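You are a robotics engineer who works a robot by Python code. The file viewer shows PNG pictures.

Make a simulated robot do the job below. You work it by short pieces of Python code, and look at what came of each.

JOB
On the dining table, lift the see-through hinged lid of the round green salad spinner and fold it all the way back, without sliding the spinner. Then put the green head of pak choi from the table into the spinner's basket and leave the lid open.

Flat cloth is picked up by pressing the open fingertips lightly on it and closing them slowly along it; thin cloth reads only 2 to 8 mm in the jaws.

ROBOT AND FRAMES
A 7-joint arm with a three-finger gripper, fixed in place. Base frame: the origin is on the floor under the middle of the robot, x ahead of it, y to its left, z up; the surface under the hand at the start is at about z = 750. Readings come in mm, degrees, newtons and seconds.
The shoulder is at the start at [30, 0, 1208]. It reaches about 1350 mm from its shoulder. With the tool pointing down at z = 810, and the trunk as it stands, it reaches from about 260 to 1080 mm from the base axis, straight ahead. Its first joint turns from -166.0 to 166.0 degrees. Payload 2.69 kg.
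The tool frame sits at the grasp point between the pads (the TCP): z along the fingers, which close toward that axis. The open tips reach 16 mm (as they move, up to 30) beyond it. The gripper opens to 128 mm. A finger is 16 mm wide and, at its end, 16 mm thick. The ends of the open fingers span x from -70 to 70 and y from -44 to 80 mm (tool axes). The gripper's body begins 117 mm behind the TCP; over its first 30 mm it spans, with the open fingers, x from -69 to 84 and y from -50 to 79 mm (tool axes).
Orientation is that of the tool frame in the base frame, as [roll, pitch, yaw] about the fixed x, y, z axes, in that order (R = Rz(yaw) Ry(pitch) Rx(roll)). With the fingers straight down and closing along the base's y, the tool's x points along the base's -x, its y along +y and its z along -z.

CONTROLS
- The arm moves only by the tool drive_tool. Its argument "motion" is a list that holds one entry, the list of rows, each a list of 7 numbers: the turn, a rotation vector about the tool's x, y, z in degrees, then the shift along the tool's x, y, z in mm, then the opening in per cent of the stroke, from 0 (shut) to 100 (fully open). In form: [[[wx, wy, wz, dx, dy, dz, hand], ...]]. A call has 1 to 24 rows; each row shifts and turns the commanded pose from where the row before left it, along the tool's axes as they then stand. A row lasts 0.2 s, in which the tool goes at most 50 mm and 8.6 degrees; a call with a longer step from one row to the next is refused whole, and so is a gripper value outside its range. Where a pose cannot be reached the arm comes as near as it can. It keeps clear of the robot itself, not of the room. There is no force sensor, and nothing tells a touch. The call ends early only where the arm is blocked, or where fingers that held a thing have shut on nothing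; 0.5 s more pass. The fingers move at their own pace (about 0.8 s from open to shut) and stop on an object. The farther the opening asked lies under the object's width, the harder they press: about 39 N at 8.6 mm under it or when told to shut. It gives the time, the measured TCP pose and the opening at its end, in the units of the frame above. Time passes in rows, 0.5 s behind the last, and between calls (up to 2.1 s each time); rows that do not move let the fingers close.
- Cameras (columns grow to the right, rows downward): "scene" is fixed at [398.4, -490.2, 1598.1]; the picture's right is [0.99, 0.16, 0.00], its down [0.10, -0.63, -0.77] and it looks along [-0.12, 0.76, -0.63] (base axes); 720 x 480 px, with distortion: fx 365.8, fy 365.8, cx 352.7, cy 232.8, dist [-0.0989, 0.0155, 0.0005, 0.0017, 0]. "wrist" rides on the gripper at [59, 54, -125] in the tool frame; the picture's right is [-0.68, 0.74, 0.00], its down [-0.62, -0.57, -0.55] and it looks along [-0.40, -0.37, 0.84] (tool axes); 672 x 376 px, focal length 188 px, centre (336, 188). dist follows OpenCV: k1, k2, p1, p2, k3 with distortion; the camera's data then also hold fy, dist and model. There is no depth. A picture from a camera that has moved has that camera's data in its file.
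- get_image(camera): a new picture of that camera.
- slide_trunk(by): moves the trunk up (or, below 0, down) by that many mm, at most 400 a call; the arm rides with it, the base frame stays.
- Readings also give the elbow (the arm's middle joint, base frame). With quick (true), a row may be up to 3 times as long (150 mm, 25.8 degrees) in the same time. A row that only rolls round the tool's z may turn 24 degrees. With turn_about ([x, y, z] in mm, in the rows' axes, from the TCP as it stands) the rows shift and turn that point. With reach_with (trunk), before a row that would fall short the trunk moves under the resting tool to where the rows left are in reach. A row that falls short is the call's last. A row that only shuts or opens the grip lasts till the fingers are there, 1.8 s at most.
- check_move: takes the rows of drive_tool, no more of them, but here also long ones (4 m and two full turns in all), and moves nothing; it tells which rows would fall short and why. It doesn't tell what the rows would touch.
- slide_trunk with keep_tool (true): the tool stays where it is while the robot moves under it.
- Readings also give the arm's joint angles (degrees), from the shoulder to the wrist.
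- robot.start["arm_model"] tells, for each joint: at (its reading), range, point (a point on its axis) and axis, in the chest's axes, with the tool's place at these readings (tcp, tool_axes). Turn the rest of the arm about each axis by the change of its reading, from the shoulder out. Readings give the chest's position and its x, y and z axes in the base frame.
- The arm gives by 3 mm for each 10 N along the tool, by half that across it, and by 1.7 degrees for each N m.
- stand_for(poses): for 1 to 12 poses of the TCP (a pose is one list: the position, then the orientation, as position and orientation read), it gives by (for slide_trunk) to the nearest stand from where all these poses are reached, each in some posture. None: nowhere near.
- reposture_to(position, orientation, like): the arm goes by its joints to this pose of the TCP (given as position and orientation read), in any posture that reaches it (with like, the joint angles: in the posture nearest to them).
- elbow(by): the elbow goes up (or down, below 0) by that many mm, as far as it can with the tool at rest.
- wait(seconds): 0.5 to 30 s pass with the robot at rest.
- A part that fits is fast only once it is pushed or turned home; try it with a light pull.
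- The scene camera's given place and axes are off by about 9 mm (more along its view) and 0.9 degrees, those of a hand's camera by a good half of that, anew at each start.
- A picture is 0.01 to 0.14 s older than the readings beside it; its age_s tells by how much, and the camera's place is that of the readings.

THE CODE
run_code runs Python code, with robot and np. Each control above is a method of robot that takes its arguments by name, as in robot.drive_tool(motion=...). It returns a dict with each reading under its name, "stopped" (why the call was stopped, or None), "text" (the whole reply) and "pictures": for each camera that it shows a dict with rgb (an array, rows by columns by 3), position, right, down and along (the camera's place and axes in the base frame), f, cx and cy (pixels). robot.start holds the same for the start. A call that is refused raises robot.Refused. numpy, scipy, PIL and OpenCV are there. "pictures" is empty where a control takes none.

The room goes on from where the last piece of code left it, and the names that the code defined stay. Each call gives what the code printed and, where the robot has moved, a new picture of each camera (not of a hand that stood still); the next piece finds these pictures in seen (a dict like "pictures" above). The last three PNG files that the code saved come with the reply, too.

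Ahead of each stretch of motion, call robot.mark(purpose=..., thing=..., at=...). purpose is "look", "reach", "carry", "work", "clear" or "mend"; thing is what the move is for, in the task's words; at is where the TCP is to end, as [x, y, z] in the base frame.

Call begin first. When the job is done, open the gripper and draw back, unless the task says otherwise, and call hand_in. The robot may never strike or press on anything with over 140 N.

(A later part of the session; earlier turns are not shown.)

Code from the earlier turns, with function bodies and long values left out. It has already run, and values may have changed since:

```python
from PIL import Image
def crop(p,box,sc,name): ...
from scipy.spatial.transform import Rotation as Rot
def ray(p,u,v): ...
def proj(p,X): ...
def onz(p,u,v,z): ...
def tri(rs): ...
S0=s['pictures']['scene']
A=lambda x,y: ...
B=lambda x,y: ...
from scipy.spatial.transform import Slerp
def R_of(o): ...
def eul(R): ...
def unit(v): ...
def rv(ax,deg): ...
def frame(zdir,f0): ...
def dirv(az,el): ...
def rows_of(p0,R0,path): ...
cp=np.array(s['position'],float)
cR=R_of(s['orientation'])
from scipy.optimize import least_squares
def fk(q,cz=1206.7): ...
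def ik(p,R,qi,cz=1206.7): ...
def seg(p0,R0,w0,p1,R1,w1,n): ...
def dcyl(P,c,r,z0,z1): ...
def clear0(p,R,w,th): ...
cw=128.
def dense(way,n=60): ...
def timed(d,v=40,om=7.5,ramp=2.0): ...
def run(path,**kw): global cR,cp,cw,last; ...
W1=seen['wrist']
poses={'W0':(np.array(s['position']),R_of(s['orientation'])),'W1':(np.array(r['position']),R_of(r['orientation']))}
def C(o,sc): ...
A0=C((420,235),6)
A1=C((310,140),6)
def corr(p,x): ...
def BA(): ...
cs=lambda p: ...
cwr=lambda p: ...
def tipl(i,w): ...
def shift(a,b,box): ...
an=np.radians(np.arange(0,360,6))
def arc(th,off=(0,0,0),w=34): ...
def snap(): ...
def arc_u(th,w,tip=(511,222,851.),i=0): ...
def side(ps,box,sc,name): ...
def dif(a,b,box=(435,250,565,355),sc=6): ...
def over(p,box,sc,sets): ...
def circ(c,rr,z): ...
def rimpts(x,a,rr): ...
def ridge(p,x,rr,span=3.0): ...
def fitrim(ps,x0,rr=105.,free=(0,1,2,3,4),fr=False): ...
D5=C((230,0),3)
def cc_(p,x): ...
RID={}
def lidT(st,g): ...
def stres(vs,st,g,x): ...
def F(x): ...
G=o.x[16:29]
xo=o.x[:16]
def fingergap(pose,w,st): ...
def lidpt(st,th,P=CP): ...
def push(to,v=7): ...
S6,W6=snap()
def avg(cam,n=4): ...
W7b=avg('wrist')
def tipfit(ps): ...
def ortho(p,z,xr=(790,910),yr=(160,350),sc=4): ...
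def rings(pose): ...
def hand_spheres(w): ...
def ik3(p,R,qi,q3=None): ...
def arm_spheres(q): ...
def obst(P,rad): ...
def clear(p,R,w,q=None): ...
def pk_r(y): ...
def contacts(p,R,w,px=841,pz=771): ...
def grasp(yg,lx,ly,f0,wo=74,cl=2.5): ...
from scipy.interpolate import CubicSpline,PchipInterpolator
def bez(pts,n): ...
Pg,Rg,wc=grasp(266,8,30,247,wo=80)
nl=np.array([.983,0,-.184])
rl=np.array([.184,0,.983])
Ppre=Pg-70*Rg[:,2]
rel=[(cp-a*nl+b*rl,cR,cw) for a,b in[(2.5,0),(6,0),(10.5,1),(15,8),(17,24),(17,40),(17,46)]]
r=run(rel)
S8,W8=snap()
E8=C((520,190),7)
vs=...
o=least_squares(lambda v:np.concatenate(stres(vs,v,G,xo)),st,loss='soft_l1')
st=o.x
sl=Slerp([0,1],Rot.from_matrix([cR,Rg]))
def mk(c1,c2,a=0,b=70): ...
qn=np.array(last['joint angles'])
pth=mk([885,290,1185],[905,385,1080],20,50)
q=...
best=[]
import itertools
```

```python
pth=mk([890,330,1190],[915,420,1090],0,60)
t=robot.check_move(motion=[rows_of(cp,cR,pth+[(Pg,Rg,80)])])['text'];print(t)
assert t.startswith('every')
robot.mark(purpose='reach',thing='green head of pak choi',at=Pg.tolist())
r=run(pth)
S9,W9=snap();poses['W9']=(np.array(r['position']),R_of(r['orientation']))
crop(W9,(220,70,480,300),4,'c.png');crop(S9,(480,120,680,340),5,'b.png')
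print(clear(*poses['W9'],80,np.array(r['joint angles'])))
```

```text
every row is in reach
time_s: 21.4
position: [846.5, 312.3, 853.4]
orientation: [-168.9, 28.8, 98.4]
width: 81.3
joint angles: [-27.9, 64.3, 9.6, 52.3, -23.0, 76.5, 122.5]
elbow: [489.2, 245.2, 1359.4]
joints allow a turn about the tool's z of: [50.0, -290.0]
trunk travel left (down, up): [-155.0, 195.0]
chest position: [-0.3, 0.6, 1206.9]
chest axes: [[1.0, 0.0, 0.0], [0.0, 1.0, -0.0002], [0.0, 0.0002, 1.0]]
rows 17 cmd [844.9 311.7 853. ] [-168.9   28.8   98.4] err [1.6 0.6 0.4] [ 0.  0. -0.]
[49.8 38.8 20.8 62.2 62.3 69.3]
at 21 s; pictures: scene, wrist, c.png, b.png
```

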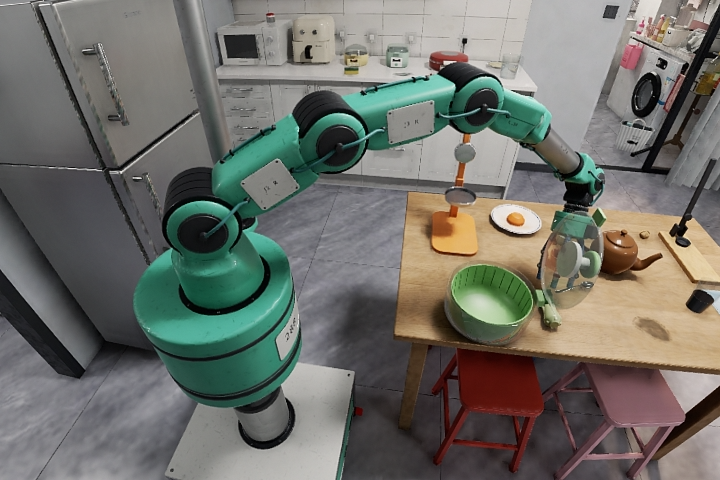

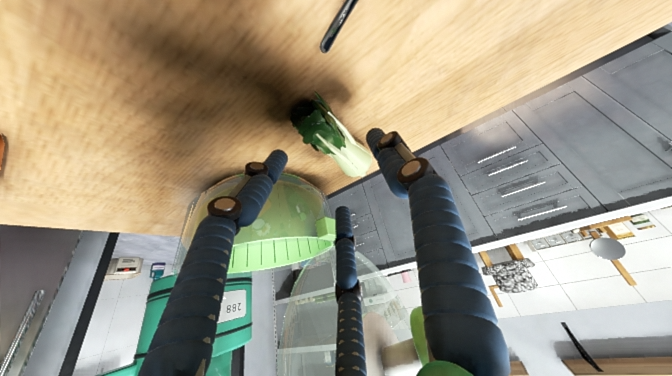

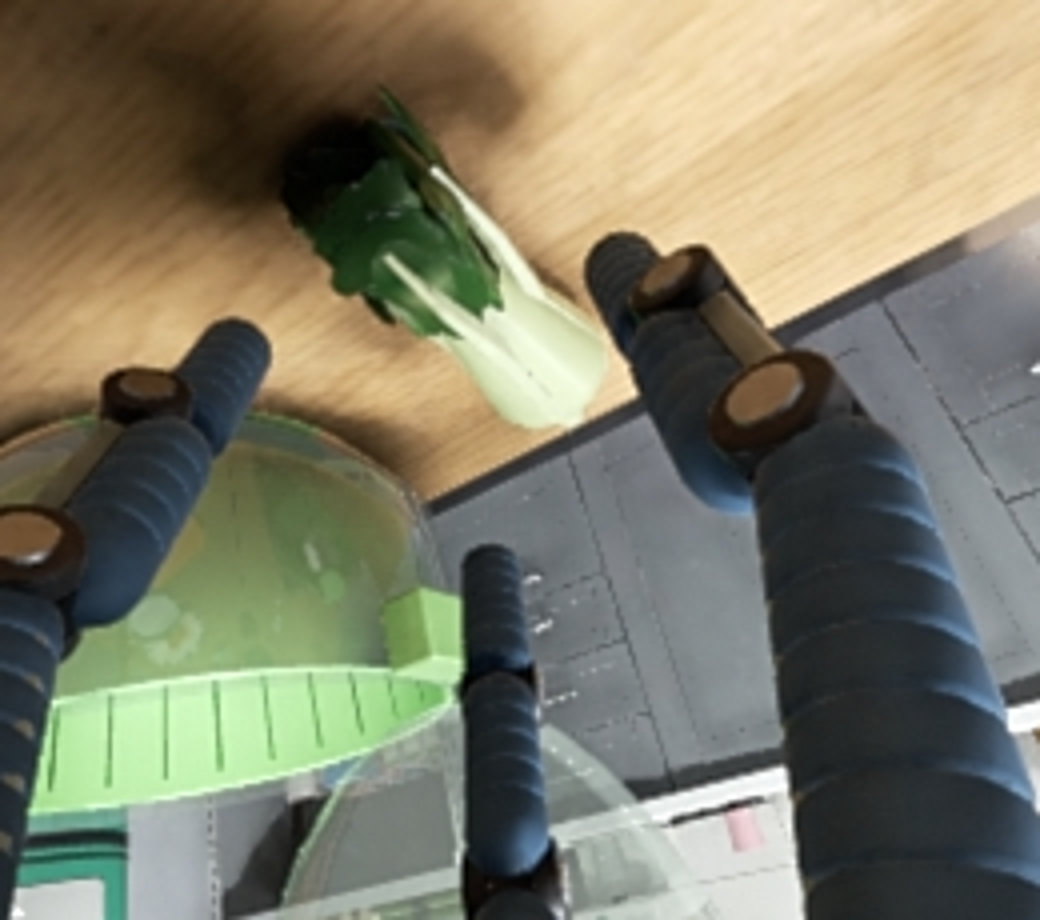

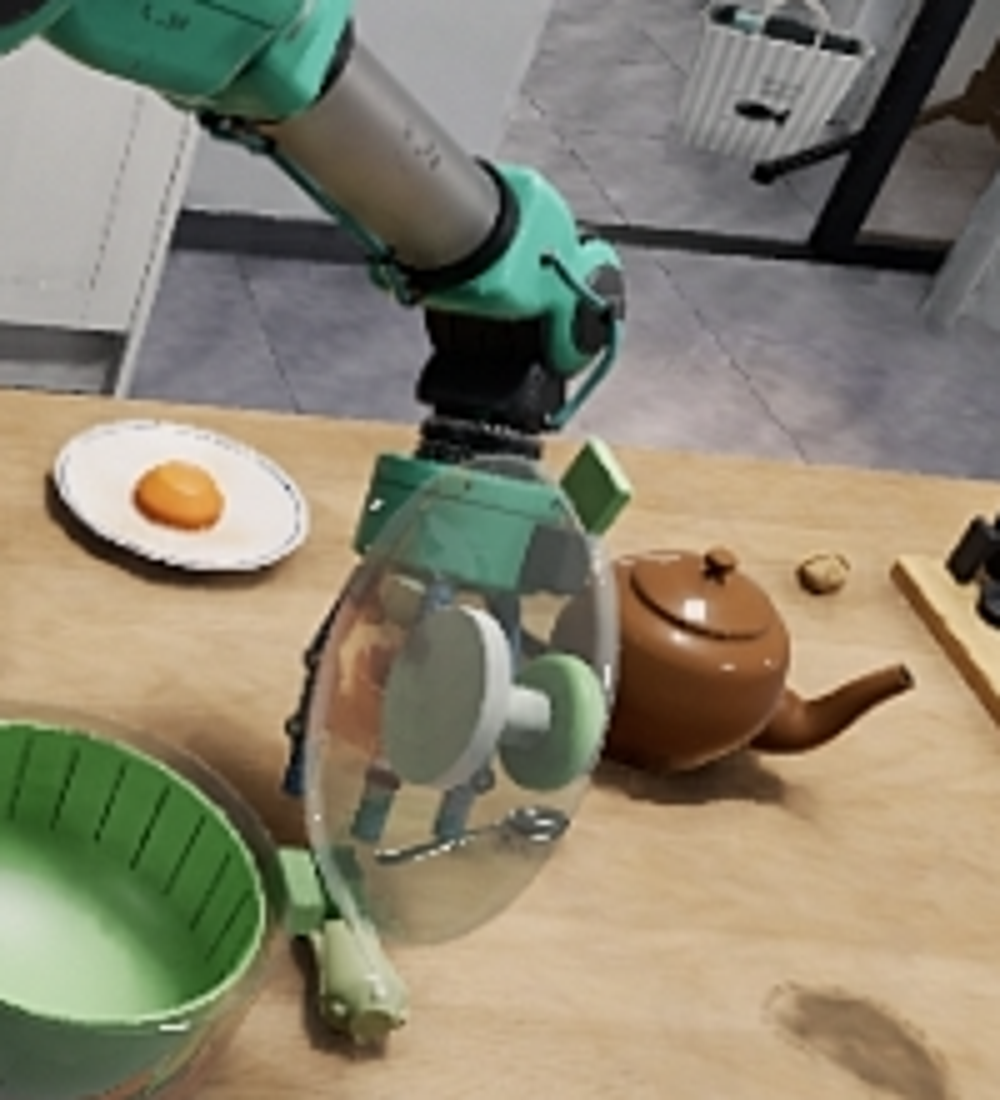

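```python
F9=C((220,70),4);F7=C((460,0),8);F0=C((530,282),16)
print('rib tip',tri([ray(cwr(W9),*F9(385,255)),ray(cwr(W7b),*F7(160,238)),ray(cs(S0),*F0(268,175))]))
print('side rib tip',tri([ray(cwr(W9),*F9(433,168)),ray(cwr(W7b),*F7(262,68))]))
print('spoon',tri([ray(cwr(W9),323,52),ray(cs(S0),*A0(812,342)),ray(cwr(W1),*A1(882,162))]))
print('lid',shift(S8,S9,(591,206,608,228)))
def pkmodel(px=841,pz=771):
    return np.array([[px+pk_r(y)*np.cos(a),y,pz+pk_r(y)*np.sin(a)] for y in(197,215,250,280,300,322) for a in an[::2]])
tp=np.array([Pg+Rg@tipl(i,80) for i in range(3)]);print(tp)
sets=[(pkmodel(),(255,0,0)),(tp,(0,0,255))]
Image.fromarray(over(cwr(W9),(265,70,405,200),8,sets)).save('a.png')
Image.fromarray(over(cwr(W7b),(460,0,620,70),8,sets)).save('b.png')
Image.fromarray(over(cs(S0),(530,282,575,337),16,sets)).save('c.png')
for z in range(740,761,2):
    a=ortho(cwr(W9),z,(860,1000),(130,320),1).astype(float);
    pass
print([onz(cwr(W9),*uv,750) for uv in [F9(430,500),F9(1040,193),(660,28)]],[onz(cs(S0),*uv,750) for uv in [A0(1000,735),A0(700,692)]])
```

```text
rib tip (array([840.6, 307.9, 784.4]), [1.327400875062213, 1.557625282861237, 2.2106985182125465])
side rib tip (array([859. , 307.8, 767.7]), [0.5046497855147202, 0.5046497855148486])
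spoon (array([886.3, 344.7, 750.7]), [1.70244248970379, 1.4327813280114645, 1.704344658913161])
lid (0.954, [-0.03, -0.11])
[[815.9 230.3 800.6]
 [881.5 270.  768.5]
 [805.3 302.3 760.5]]
[array([725.8, 122.1, 750. ]), array([1015.1,  124. ,  750. ]), array([1193.3,  123. ,  750. ])] [array([917.1, 114.4, 750. ]), array([785. , 120.9, 750. ])]
at 21 s; pictures: a.png, b.png, c.png
```

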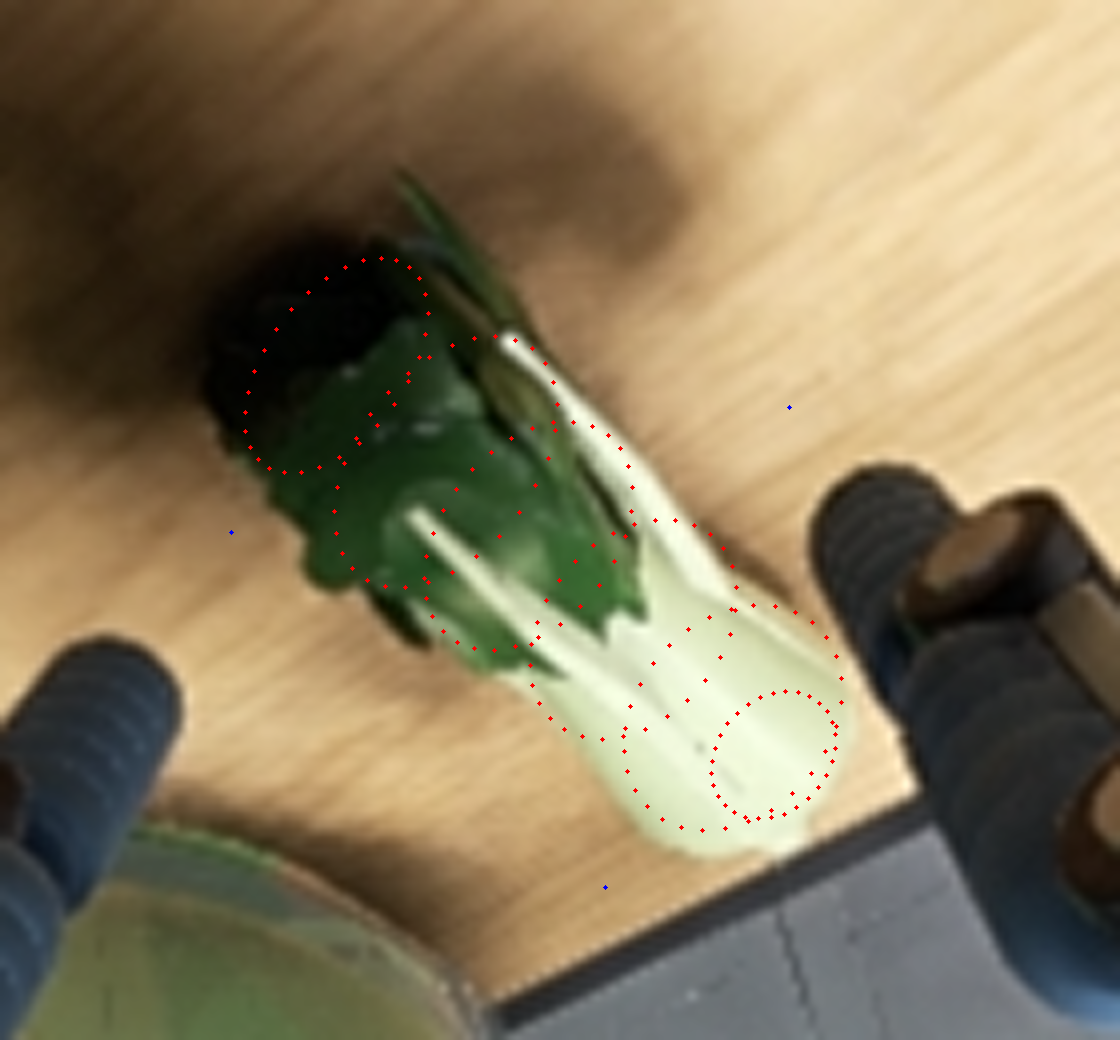

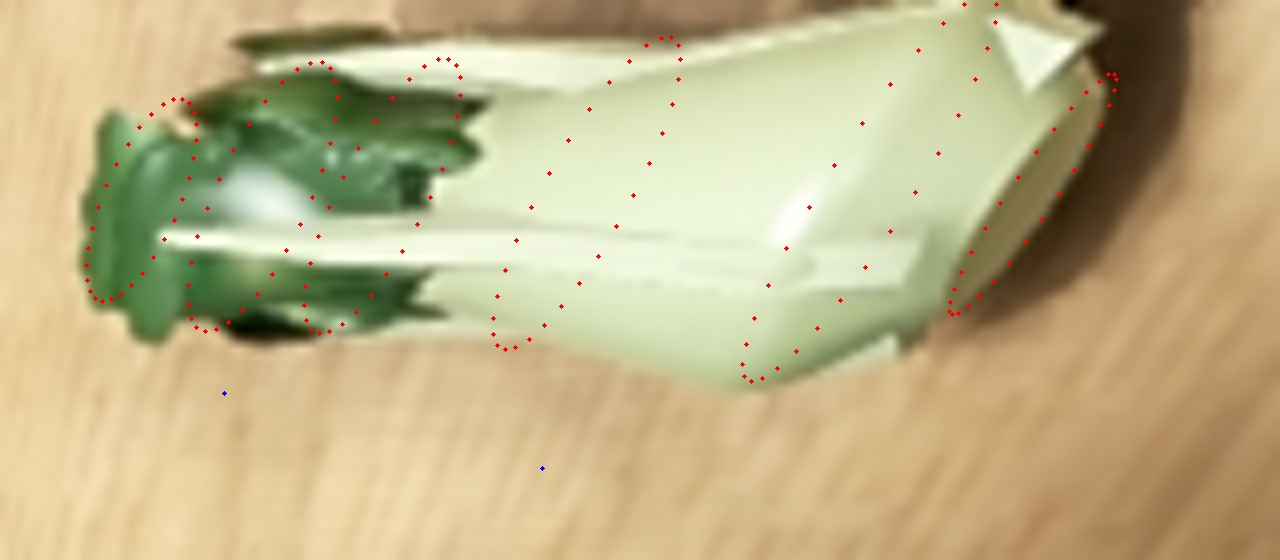

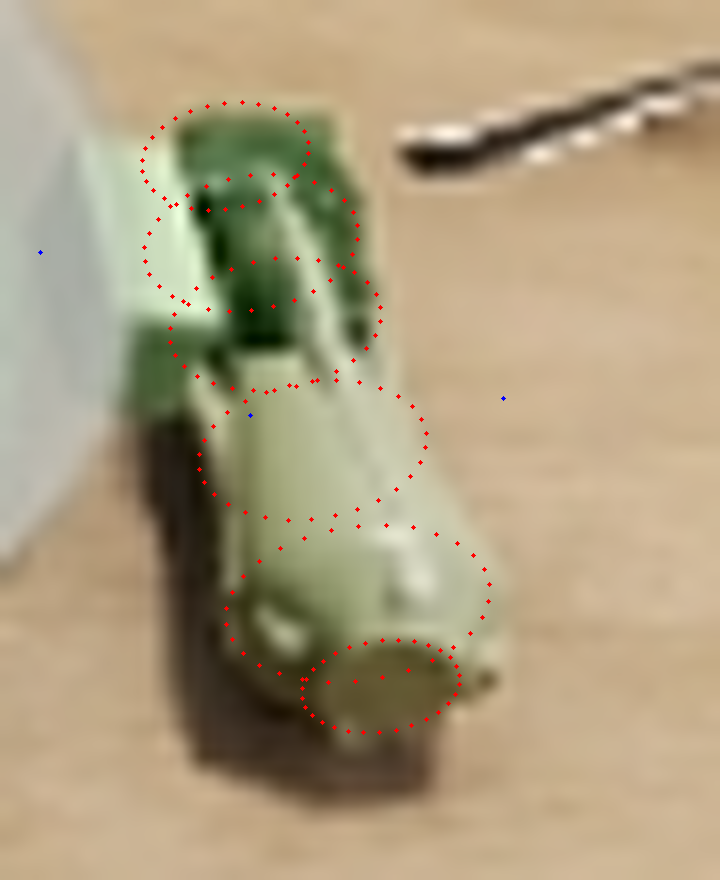

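```python
Pg,Rg,wc=grasp(266,11,30,246,wo=80,cl=2.2);Pg=Pg+[.5,0,0]
print(Pg,wc,contacts(Pg,Rg,wc,841.5,770.5))
pth=timed(dense([(Pg,Rg,80)]),v=17,ramp=2)
q=np.array(last['joint angles'])
for p,R,w in pth:
    q,e=ik3(p,R,q,10);print(p,clear(p,R,w,q))
assert clear(p,R,w,q)[-1]>10
r=run(pth+[(Pg,Rg,w) for w in (72,62,54,48,44,44)])
S10,W10=snap();poses['W10']=(np.array(r['position']),R_of(r['orientation']))
crop(W10,(220,70,480,300),4,'c.png');crop(S10,(480,140,680,350),5,'b.png');print('lid',shift(S8,S10,(591,206,608,228)))
```

```text
[837.3 276.8 791.2] 53.63921262949968 [[  0.9 239.5  44.5   0. ]
 [ -0.2 267.5 -10.5   0. ]
 [ -0.4 299.9  11.6  16. ]]
[844.6 309.9 849.9] [47.3 35.7 18.8 63.3 58.8 65.6]
[843.4 304.7 840.6] [44.8 31.4 18.  62.6 49.7 56.9]
[841.9 297.7 828.2] [41.7 26.3 18.2 57.2 37.6 45.3]
[840.4 290.8 815.9] [38.9 24.6 18.8 53.6 25.5 33.7]
[838.8 283.8 803.5] [36.3 20.1 20.  51.9 13.4 22. ]
[837.7 278.6 794.2] [34.5 19.8 21.3 51.8  4.4 13.5]
[837.3 276.8 791.2] [34.  19.9 21.7 52.   1.3 10.7]
time_s: 25.2
position: [838.2, 276.5, 790.5]
orientation: [-166.0, 28.6, 98.6]
width: 48.5
joint angles: [-25.9, 67.2, 11.2, 51.8, -22.7, 74.3, 121.8]
elbow: [508.9, 232.0, 1322.6]
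joints allow a turn about the tool's z of: [50.0, -290.0]
trunk travel left (down, up): [-155.0, 195.0]
chest position: [-0.2, 0.5, 1206.8]
chest axes: [[1.0, 0.0, -0.0001], [0.0, 1.0, -0.0001], [0.0001, 0.0001, 1.0]]
rows 13 cmd [837.3 276.8 791.2] [-166.2   28.5   98.6] err [ 0.9 -0.3 -0.7] [ 0.2 -0.1  0. ]
lid (0.745, [-0.57, -0.5])
at 25 s; pictures: scene, wrist, c.png, b.png
```

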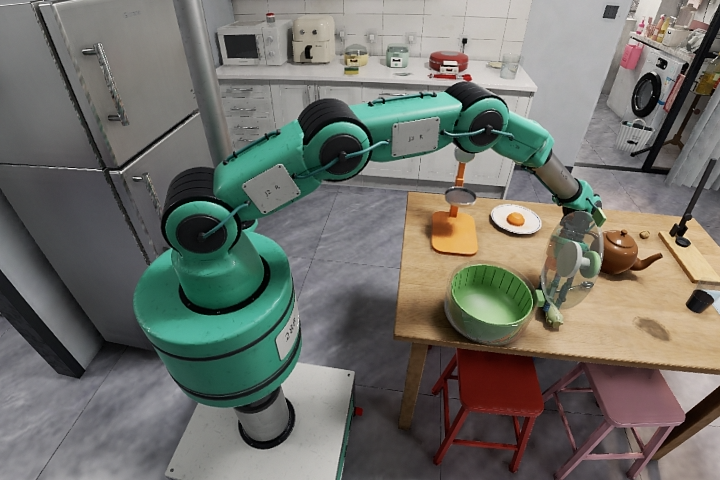

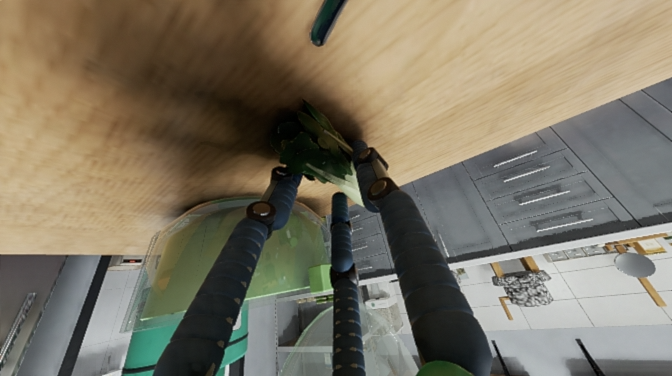

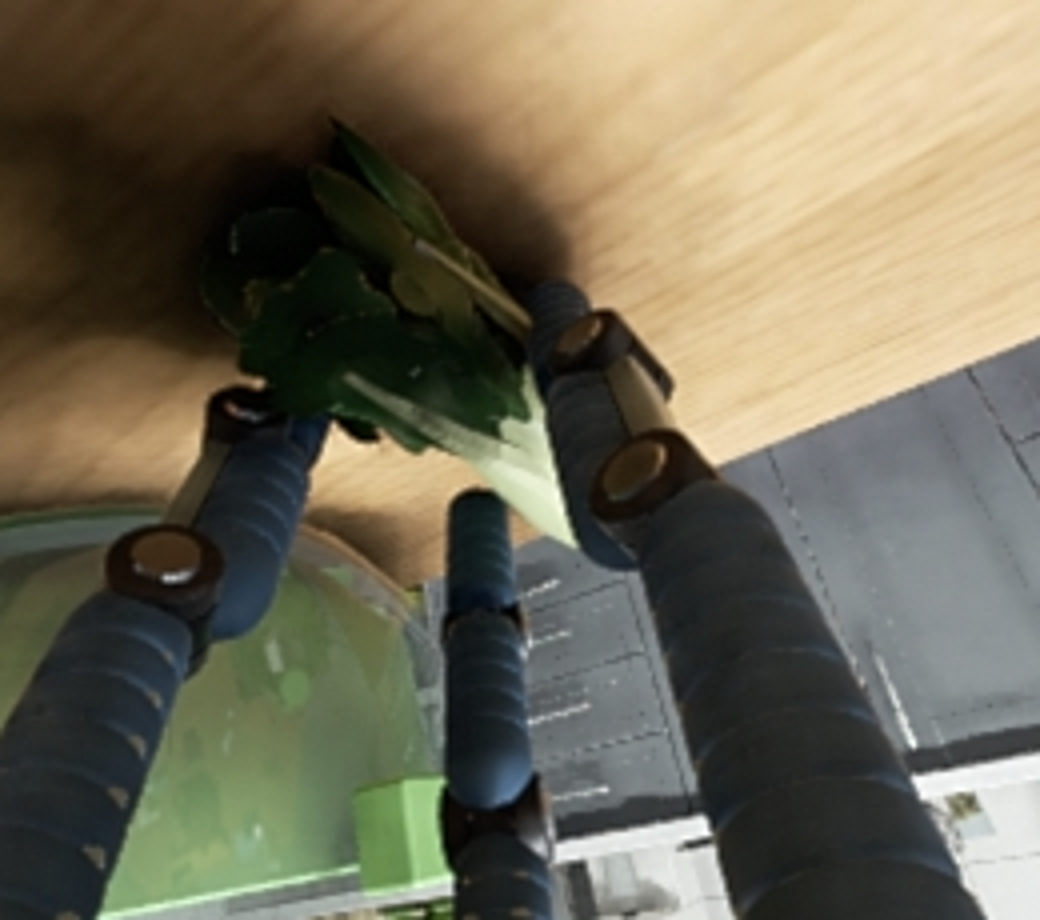

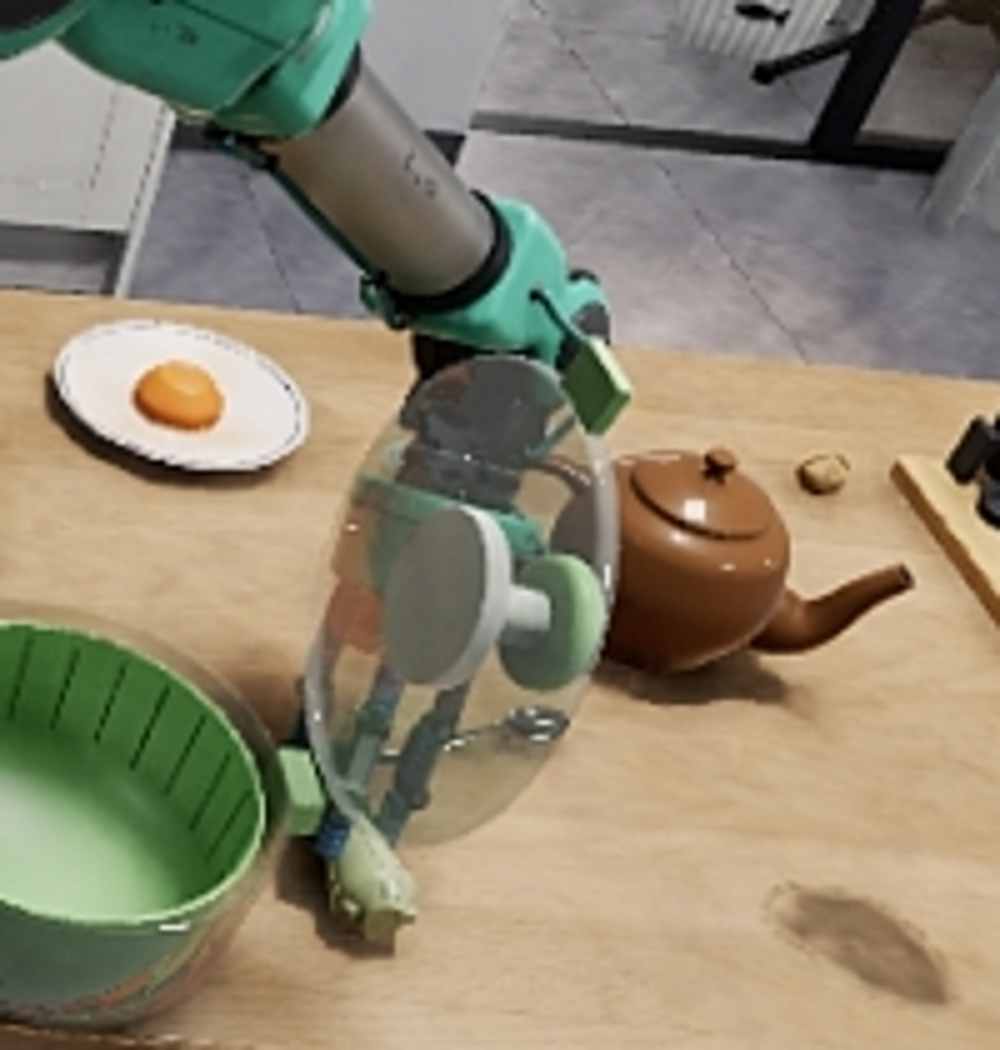

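```python
robot.mark(purpose='carry',thing='green head of pak choi',at=[645,232,812])
Pl=Pg-85*Rg[:,2]+[0,8,0]
cw=42.
r=run(timed(dense([(Pl,Rg,42)]),v=22,ramp=2))
S11,W11=snap();poses['W11']=(np.array(r['position']),R_of(r['orientation']))
side([W10,W11],(250,80,410,230),5,'c.png');crop(S11,(480,180,640,350),5,'b.png');print('lid',shift(S8,S11,(591,206,608,228)))
```

```text
time_s: 27.1
position: [852.5, 326.2, 863.6]
orientation: [-166.0, 28.6, 98.6]
width: 47.8
joint angles: [-28.1, 67.6, 7.7, 47.4, -21.2, 82.1, 120.5]
elbow: [498.6, 250.4, 1338.2]
joints allow a turn about the tool's z of: [50.0, -290.0]
trunk travel left (down, up): [-155.0, 195.0]
chest position: [-0.1, 0.5, 1206.8]
chest axes: [[1.0, 0.0, -0.0002], [0.0, 1.0, -0.0001], [0.0002, 0.0001, 1.0]]
rows 7 cmd [851.4 326.8 863.7] [-166.2   28.5   98.6] err [ 1.1 -0.6 -0.1] [ 0.2 -0.1  0. ]
lid (0.841, [0.22, 0.26])
at 27 s; pictures: scene, wrist, c.png, b.png
```

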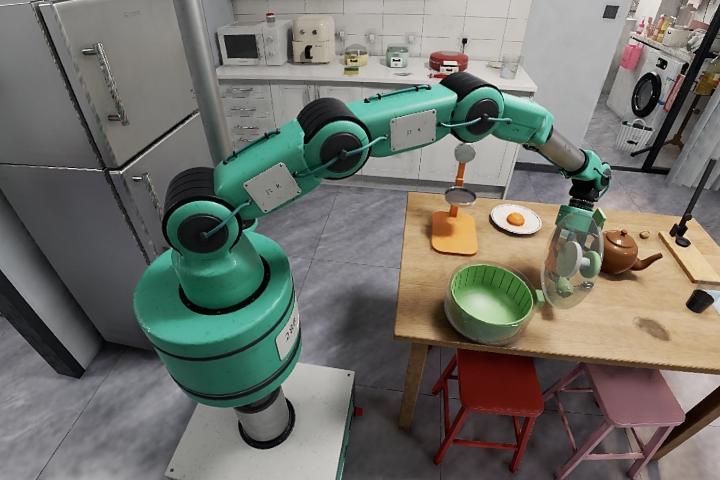

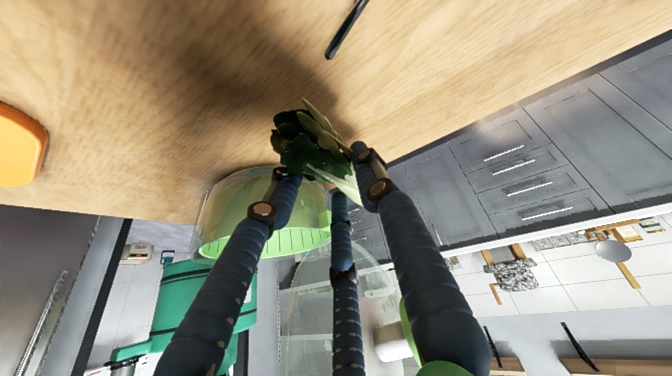

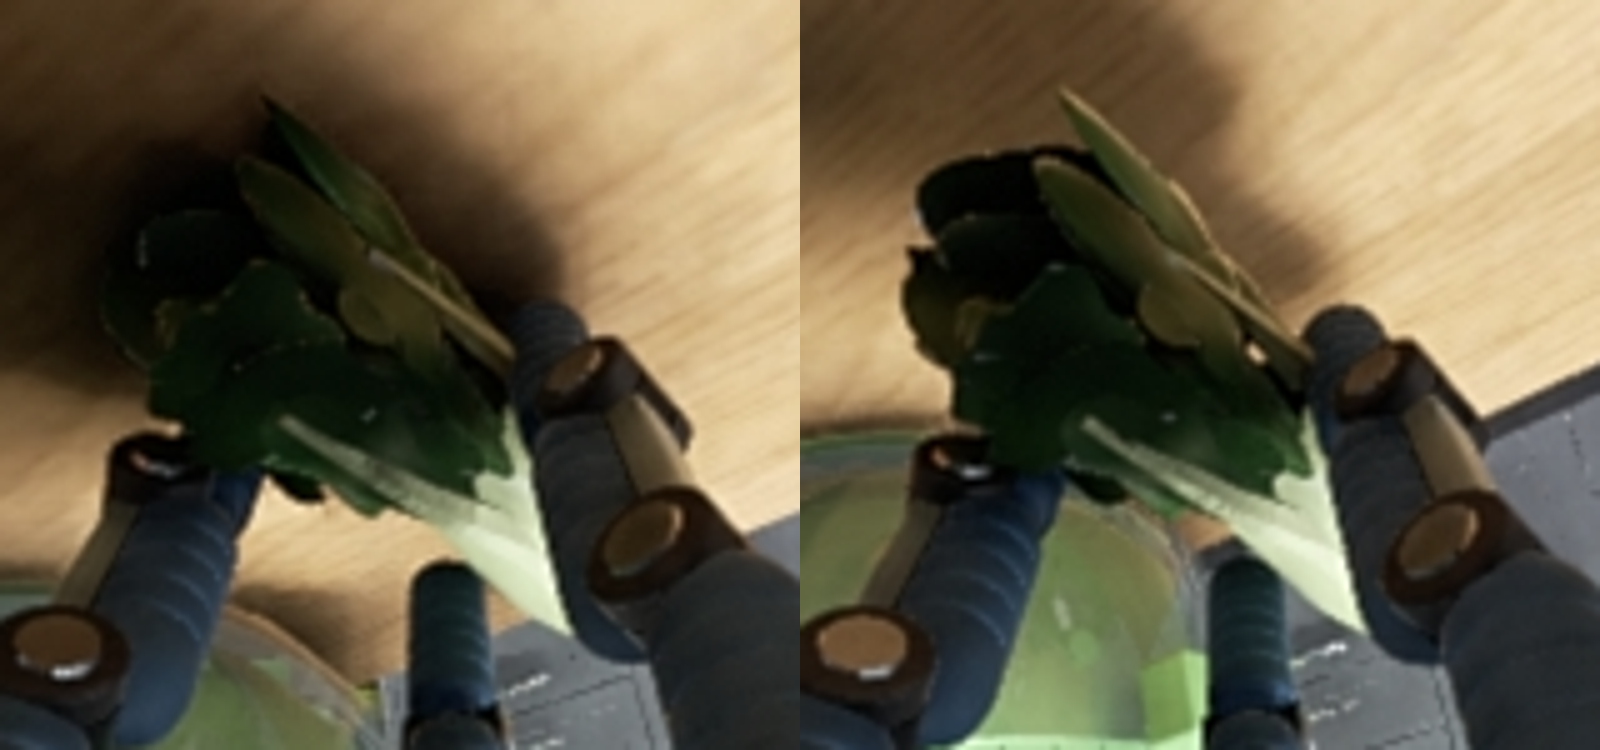

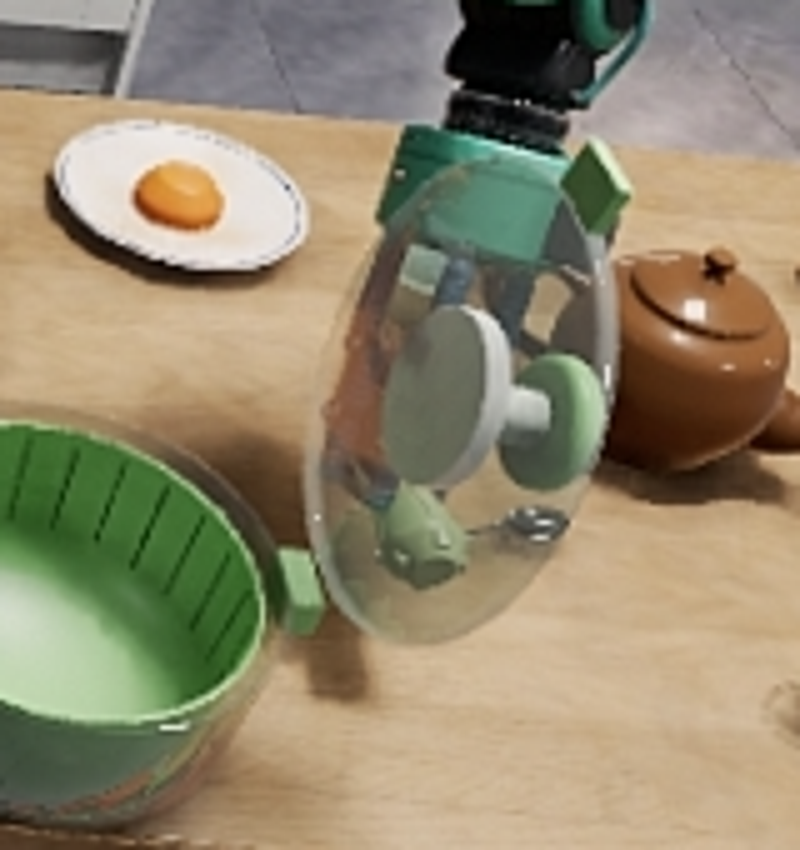

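```python
cb=st[:2]
sets=[(circ(cb,106.7,858),(255,0,0)),(circ(cb,105,750),(0,0,255)),(circ(cb,95,765),(255,0,255))]
W9g=dict(cwr(W9));W9g['rgb']=(255*(W9['rgb']/255.)**.8).astype(np.uint8)
Image.fromarray(over(W9g,(170,155,350,285),7,sets)).save('a.png')
Image.fromarray(over(cs(avg('scene')),(435,250,555,355),9,sets)).save('b.png')
W10g=dict(cwr(W10));W10g['rgb']=(255*(W10['rgb']/255.)**.7).astype(np.uint8)
Image.fromarray(over(W10g,(110,180,350,345),5,sets)).save('c.png')
print(onz(cs(S10),*C((480,140),5)(385,920),773),onz(cs(S11),*C((480,180),5)(438,570),773+73))
```

```text
[849.9 199.8 773. ] [865.9 248.8 846. ]
at 27 s; pictures: a.png, b.png, c.png
```

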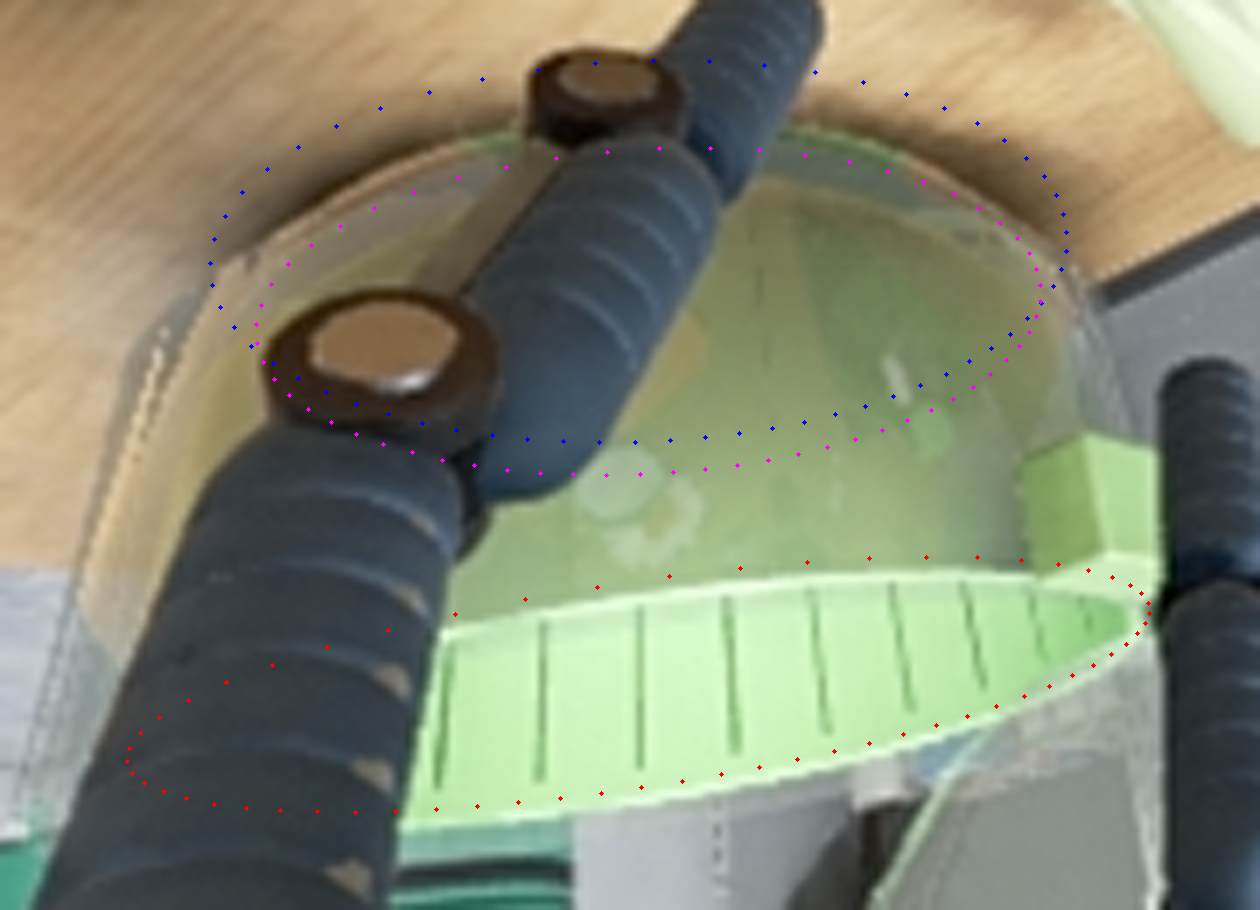

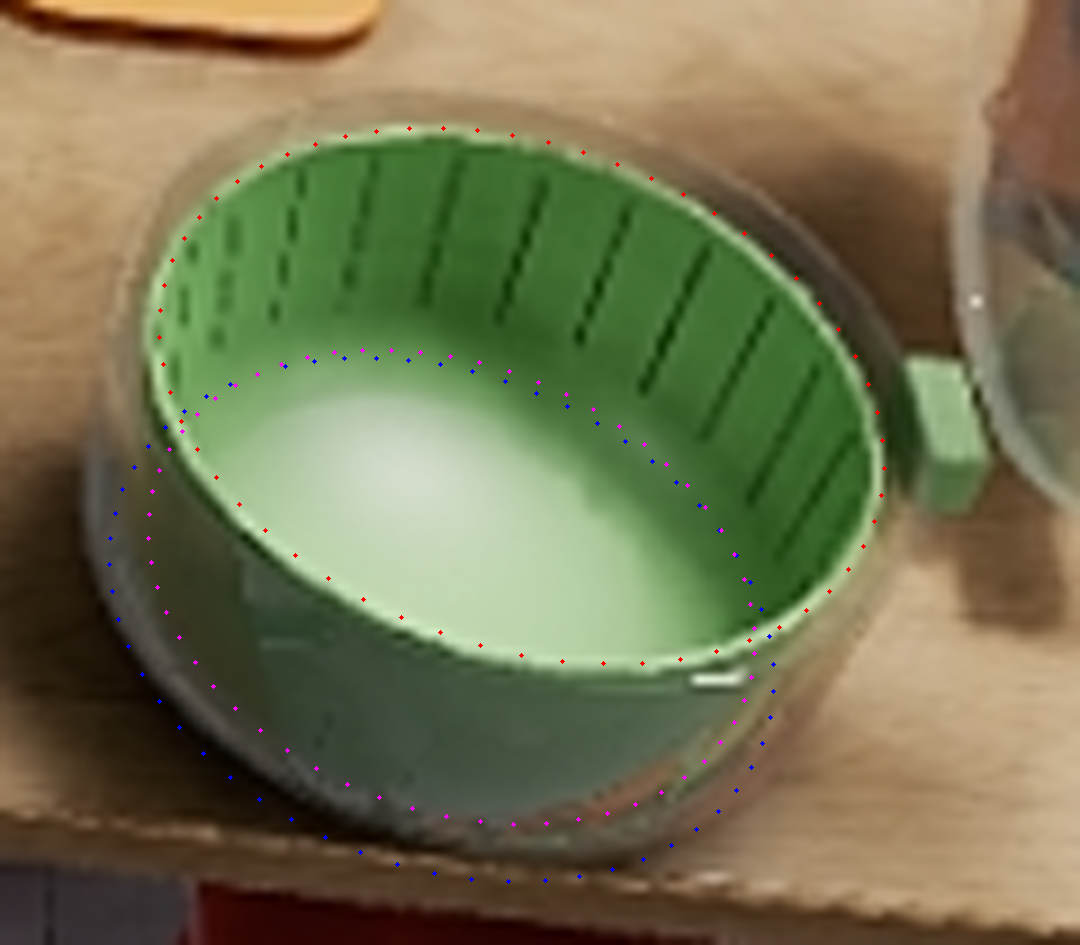

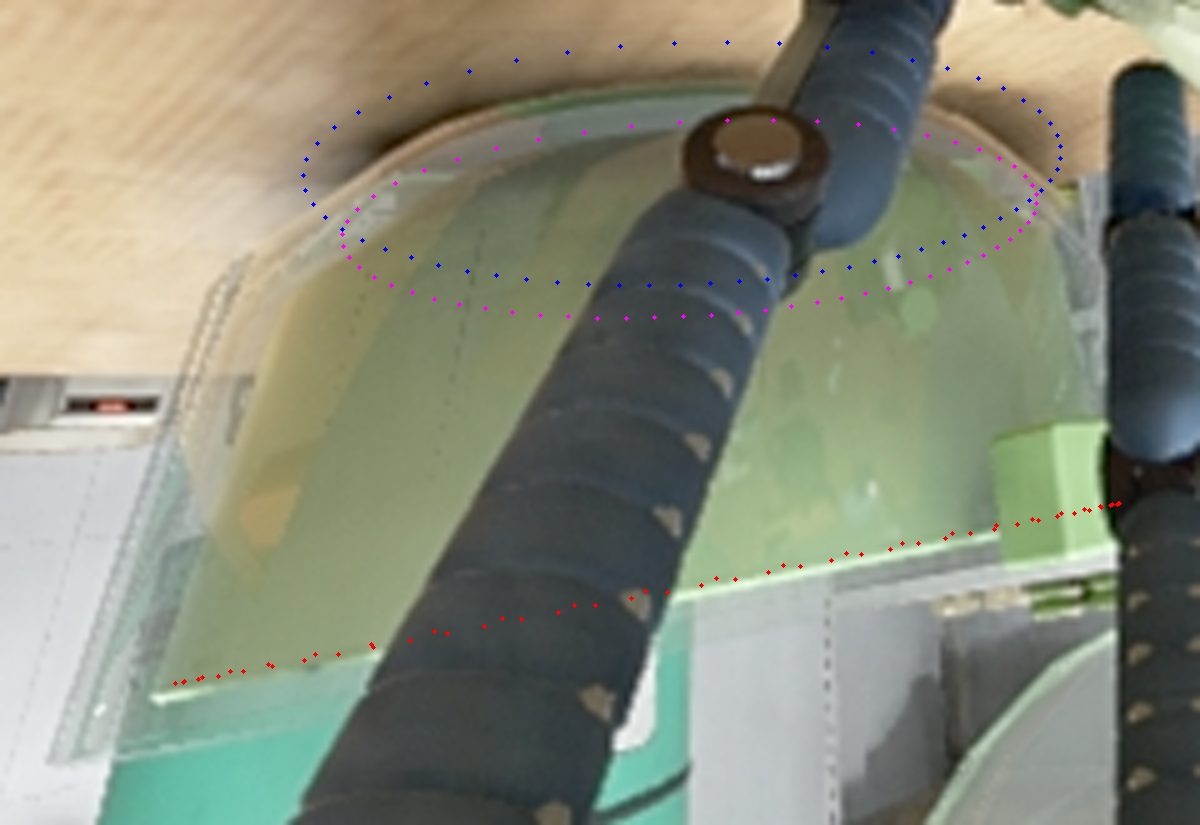

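```python
pg,Rm=poses['W10']
PK=np.array([[np.interp(y,[200,325],[850,839]),y,np.interp(y,[200,325],[773,769])] for y in np.arange(213,318,8.)])
PKr=np.interp(PK[:,1],[213,250,317],[24,21,20]);PKl=(PK-pg)@Rm
def obst(P,rad):
    Q,t=lidT(st,G);Pl=(P-t)@Q
    tab=np.linalg.norm(np.maximum(np.abs(Pl-[-130,0,871.5])-[16,20,3],0),axis=1)
    rr=np.hypot(P[:,0]-st[0],P[:,1]-st[1]);ri=np.interp(P[:,2],[766,782,858],[84,98,104])
    ring=np.hypot(np.maximum(np.maximum(ri-rr,rr-122),0),np.maximum(P[:,2]-873,0))
    d=[ring,dcyl(P,(st[0]+120,st[1]),25,840,868),np.minimum(np.minimum(dcyl(Pl,(0,0),122,866,877),tab),dcyl(Pl,(0,0),46,862,880)),dcyl(Pl,(0,0),32,880,936)]
    return np.array([(x-rad).min() for x in d])
def clearpk(p,R): return obst(PKl@R.T+p,PKr).min()
def place(Rp,dy=0,zb=767):
    P=PKl@Rp.T;c=(P[0]+P[-1])/2
    return np.array([st[0]-c[0],st[1]+dy-c[1],zb-(P[:,2]-PKr).min()-1])
for a in(0,5,10):
    for dy in(0,-8,8):
        Rp=rv([1,0,0],a)@Rg;Pp=place(Rp,dy);print(a,dy,Pp,clear(Pp,Rp,76),round(clearpk(Pp,Rp),1))
```

```text
0 0 [646.4 228.5 808.1] [ 1.2 42.2 56.6 78.1 18.4] 22.4
0 -8 [646.4 220.5 808.1] [-5.6 39.  55.2 76.2 18.4] 14.5
0 8 [646.4 236.5 808.1] [ 2.  46.  57.4 80.4 18.4] 18.2
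5 0 [646.4 226.7 813.5] [ 3.9 40.2 53.  74.9 26.1] 22.5
5 -8 [646.4 218.7 813.5] [ 0.3 37.4 49.6 74.1 26.1] 14.5
5 8 [646.4 234.7 813.5] [ 8.8 43.6 55.8 76.2 26.1] 19.0
10 0 [646.4 224.9 818.8] [14.  38.6 46.5 74.5 32.7] 23.0
10 -8 [646.4 216.9 818.8] [13.  36.2 44.2 74.5 32.7] 15.0
10 8 [646.4 232.9 818.8] [16.3 41.7 49.2 74.8 32.7] 20.2
at 27 s; pictures: none, as the robot has not moved
```

```python
for a in(6,9):
    for b in(0,-10,-20):
        Rp=rv([1,0,0],a)@rv([0,1,0],b)@Rg;Pp=place(Rp,5);print(a,b,Pp,clear(Pp,Rp,72),round(clearpk(Pp,Rp),1))
Rp=rv([1,0,0],9)@rv([0,1,0],-10)@Rg;Pp=place(Rp,5)
Pab=Pp+[0,6,70]
way=np.array([cp,[845,385,905],[800,432,935],[735,415,950],[675,320,955],[650,252,935],Pab])
tt=np.r_[0,np.cumsum(np.linalg.norm(np.diff(way,axis=0),axis=1))];sp=CubicSpline(tt,way,bc_type='natural')
sl=Slerp([0,1],Rot.from_matrix([cR,Rp]))
ts=np.linspace(0,tt[-1],150);u=np.clip((ts-100)/(tt[-1]-160),0,1)
pth=timed([(sp(t),sl(3*k*k-2*k**3).as_matrix(),42) for t,k in zip(ts,u)],v=28,ramp=2.5)
q=np.array(last['joint angles'])
for p,R,w in pth:
    q,e=ik3(p,R,q,10);P=hand_spheres(48)[:,:3]@R.T+p;print(p,clear(p,R,48,q),round(clearpk(p,R),1),'press',round(np.hypot(*(np.vstack([P,arm_spheres(q)[:,:3]])[:,:2]-[578,604]).T).min()))
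print(robot.check_move(motion=[rows_of(cp,cR,pth+[(Pp,Rp,42)])])['text'])
```

```text
6 0 [646.4 231.4 814.6] [ 8.1 43.6 53.6 75.2 27.6] 22.2
6 -10 [643.1 231.5 812.5] [ 12.1  49.5  66.5 106.4  20.8] 22.0
6 -20 [640.  231.7 809.8] [  4.9  54.1  82.9 135.3  14.5] 21.9
9 0 [646.4 230.3 817.8] [13.2 42.6 49.3 74.7 31.6] 22.9
9 -10 [643.1 230.5 815.6] [ 16.5  48.6  63.6 105.6  25.4] 22.7
9 -20 [640.  230.8 813. ] [ 10.1  53.   80.9 134.7  19.2] 22.5
[851.6 331.2 867.1] [69.4 67.8 37.9 82.1 80.  86. ] 54.2 press 271
[851.8 344.5 877.1] [75.2 78.8 37.3 88.7 90.  99.9] 55.8 press 262
[849.9 367.  893.3] [ 86.2  99.2  36.8 100.6 106.2 123.2] 51.1 press 246
[843.1 389.6 907.8] [ 97.  119.9  38.1 114.8 120.7 146.2] 43.9 press 228
[830.2 410.9 920. ] [105.4 139.1  44.7 131.3 132.9 168.5] 35.6 press 209
[810.9 427.6 930.7] [109.2 154.7  55.5 145.6 143.6 189.1] 28.9 press 190
[785.6 433.6 939.5] [104.8 162.   62.6 153.5 152.1 204.4] 24.7 press 175
[759.2 428.  945.6] [ 93.8 161.4  68.4 155.5 158.1 208.6] 21.9 press 166
[735.1 415.1 950. ] [ 81.5 156.9  75.  154.8 162.3 202.7] 26.3 press 164
[714.7 396.5 953.1] [ 71.3 149.8  65.6 152.4 165.3 192.5] 36.8 press 164
[698.8 373.9 955. ] [ 65.7 136.7  59.4 140.4 166.9 181.4] 35.1 press 170
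[686.5 349.  955.6] [ 50.9 120.5  59.  127.3 167.4 170.8] 37.3 press 183
[676.2 323.2 955.1] [ 43.9 105.6  65.4 116.9 166.9 162. ] 41.3 press 202
[666.6 297.2 953.5] [ 42.7  93.6  74.9 110.9 165.2 155.5] 43.1 press 223
[657.3 271.6 948.1] [ 46.4  83.9  76.3 110.4 159.8 149.8] 41.3 press 245
[649.4 250.3 932.8] [ 49.4  74.3  74.1 113.9 144.5 141.4] 33.4 press 263
[645.1 240.3 907.4] [ 41.1  66.3  72.2 118.4 119.1 130.6] 22.6 press 272
[643.5 237.3 891.1] [ 36.7  63.7  70.7 116.4 102.8 124.9] 20.5 press 275
[643.1 236.5 885.6] [ 35.5  62.4  70.2 115.8  97.3 123.2] 21.1 press 276
every row is in reach
at 27 s; pictures: scene, wrist
```

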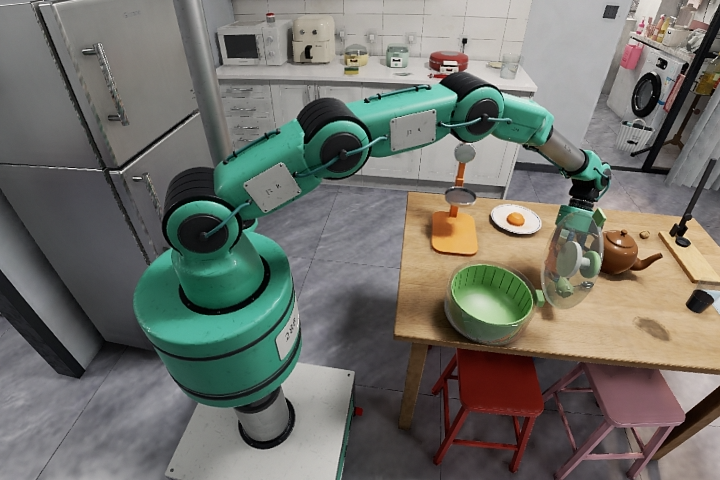

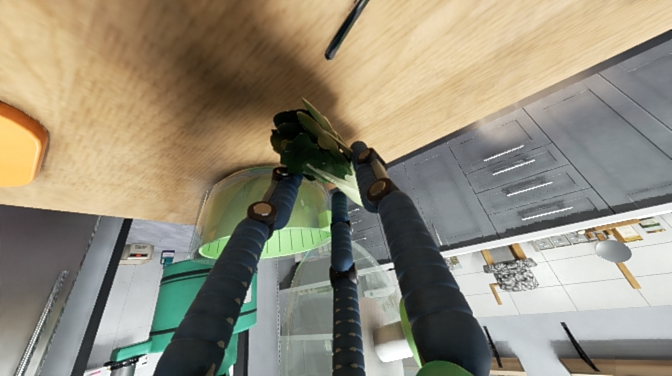

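```python
d=[(sp(t),sl(3*k*k-2*k**3).as_matrix(),42) for t,k in zip(ts,u)]+seg(Pab,Rp,42,Pp,Rp,42,20)
pth=timed(d,v=28,ramp=4)
assert len(pth)<=24
robot.mark(purpose='carry',thing='green head of pak choi',at=Pp.tolist())
r=run(pth)
S12,W12=snap();poses['W12']=(np.array(r['position']),R_of(r['orientation']))
side([W11,W12],(250,80,410,230),5,'c.png');crop(S12,(430,190,630,360),5,'b.png');print('lid',shift(S8,S12,(591,206,608,228)))
```

```text
time_s: 32.3
position: [644.4, 229.8, 813.1]
orientation: [-177.9, 20.7, 93.0]
width: 47.8
joint angles: [-28.0, 35.9, 28.3, 88.7, -27.3, 41.5, 138.3]
elbow: [410.0, 201.8, 1508.6]
joints allow a turn about the tool's z of: [30.0, -310.0]
trunk travel left (down, up): [-155.0, 195.0]
chest position: [-0.2, 0.5, 1206.8]
chest axes: [[1.0, 0.0, -0.0001], [0.0, 1.0, -0.0001], [0.0001, 0.0001, 1.0]]
rows 23 cmd [643.1 230.5 815.6] [-178.1   20.5   92.8] err [ 1.3 -0.7 -2.5] [ 0.2 -0.2 -0.1]
lid (0.988, [-0.08, -0.1])
at 32 s; pictures: scene, wrist, c.png, b.png
```

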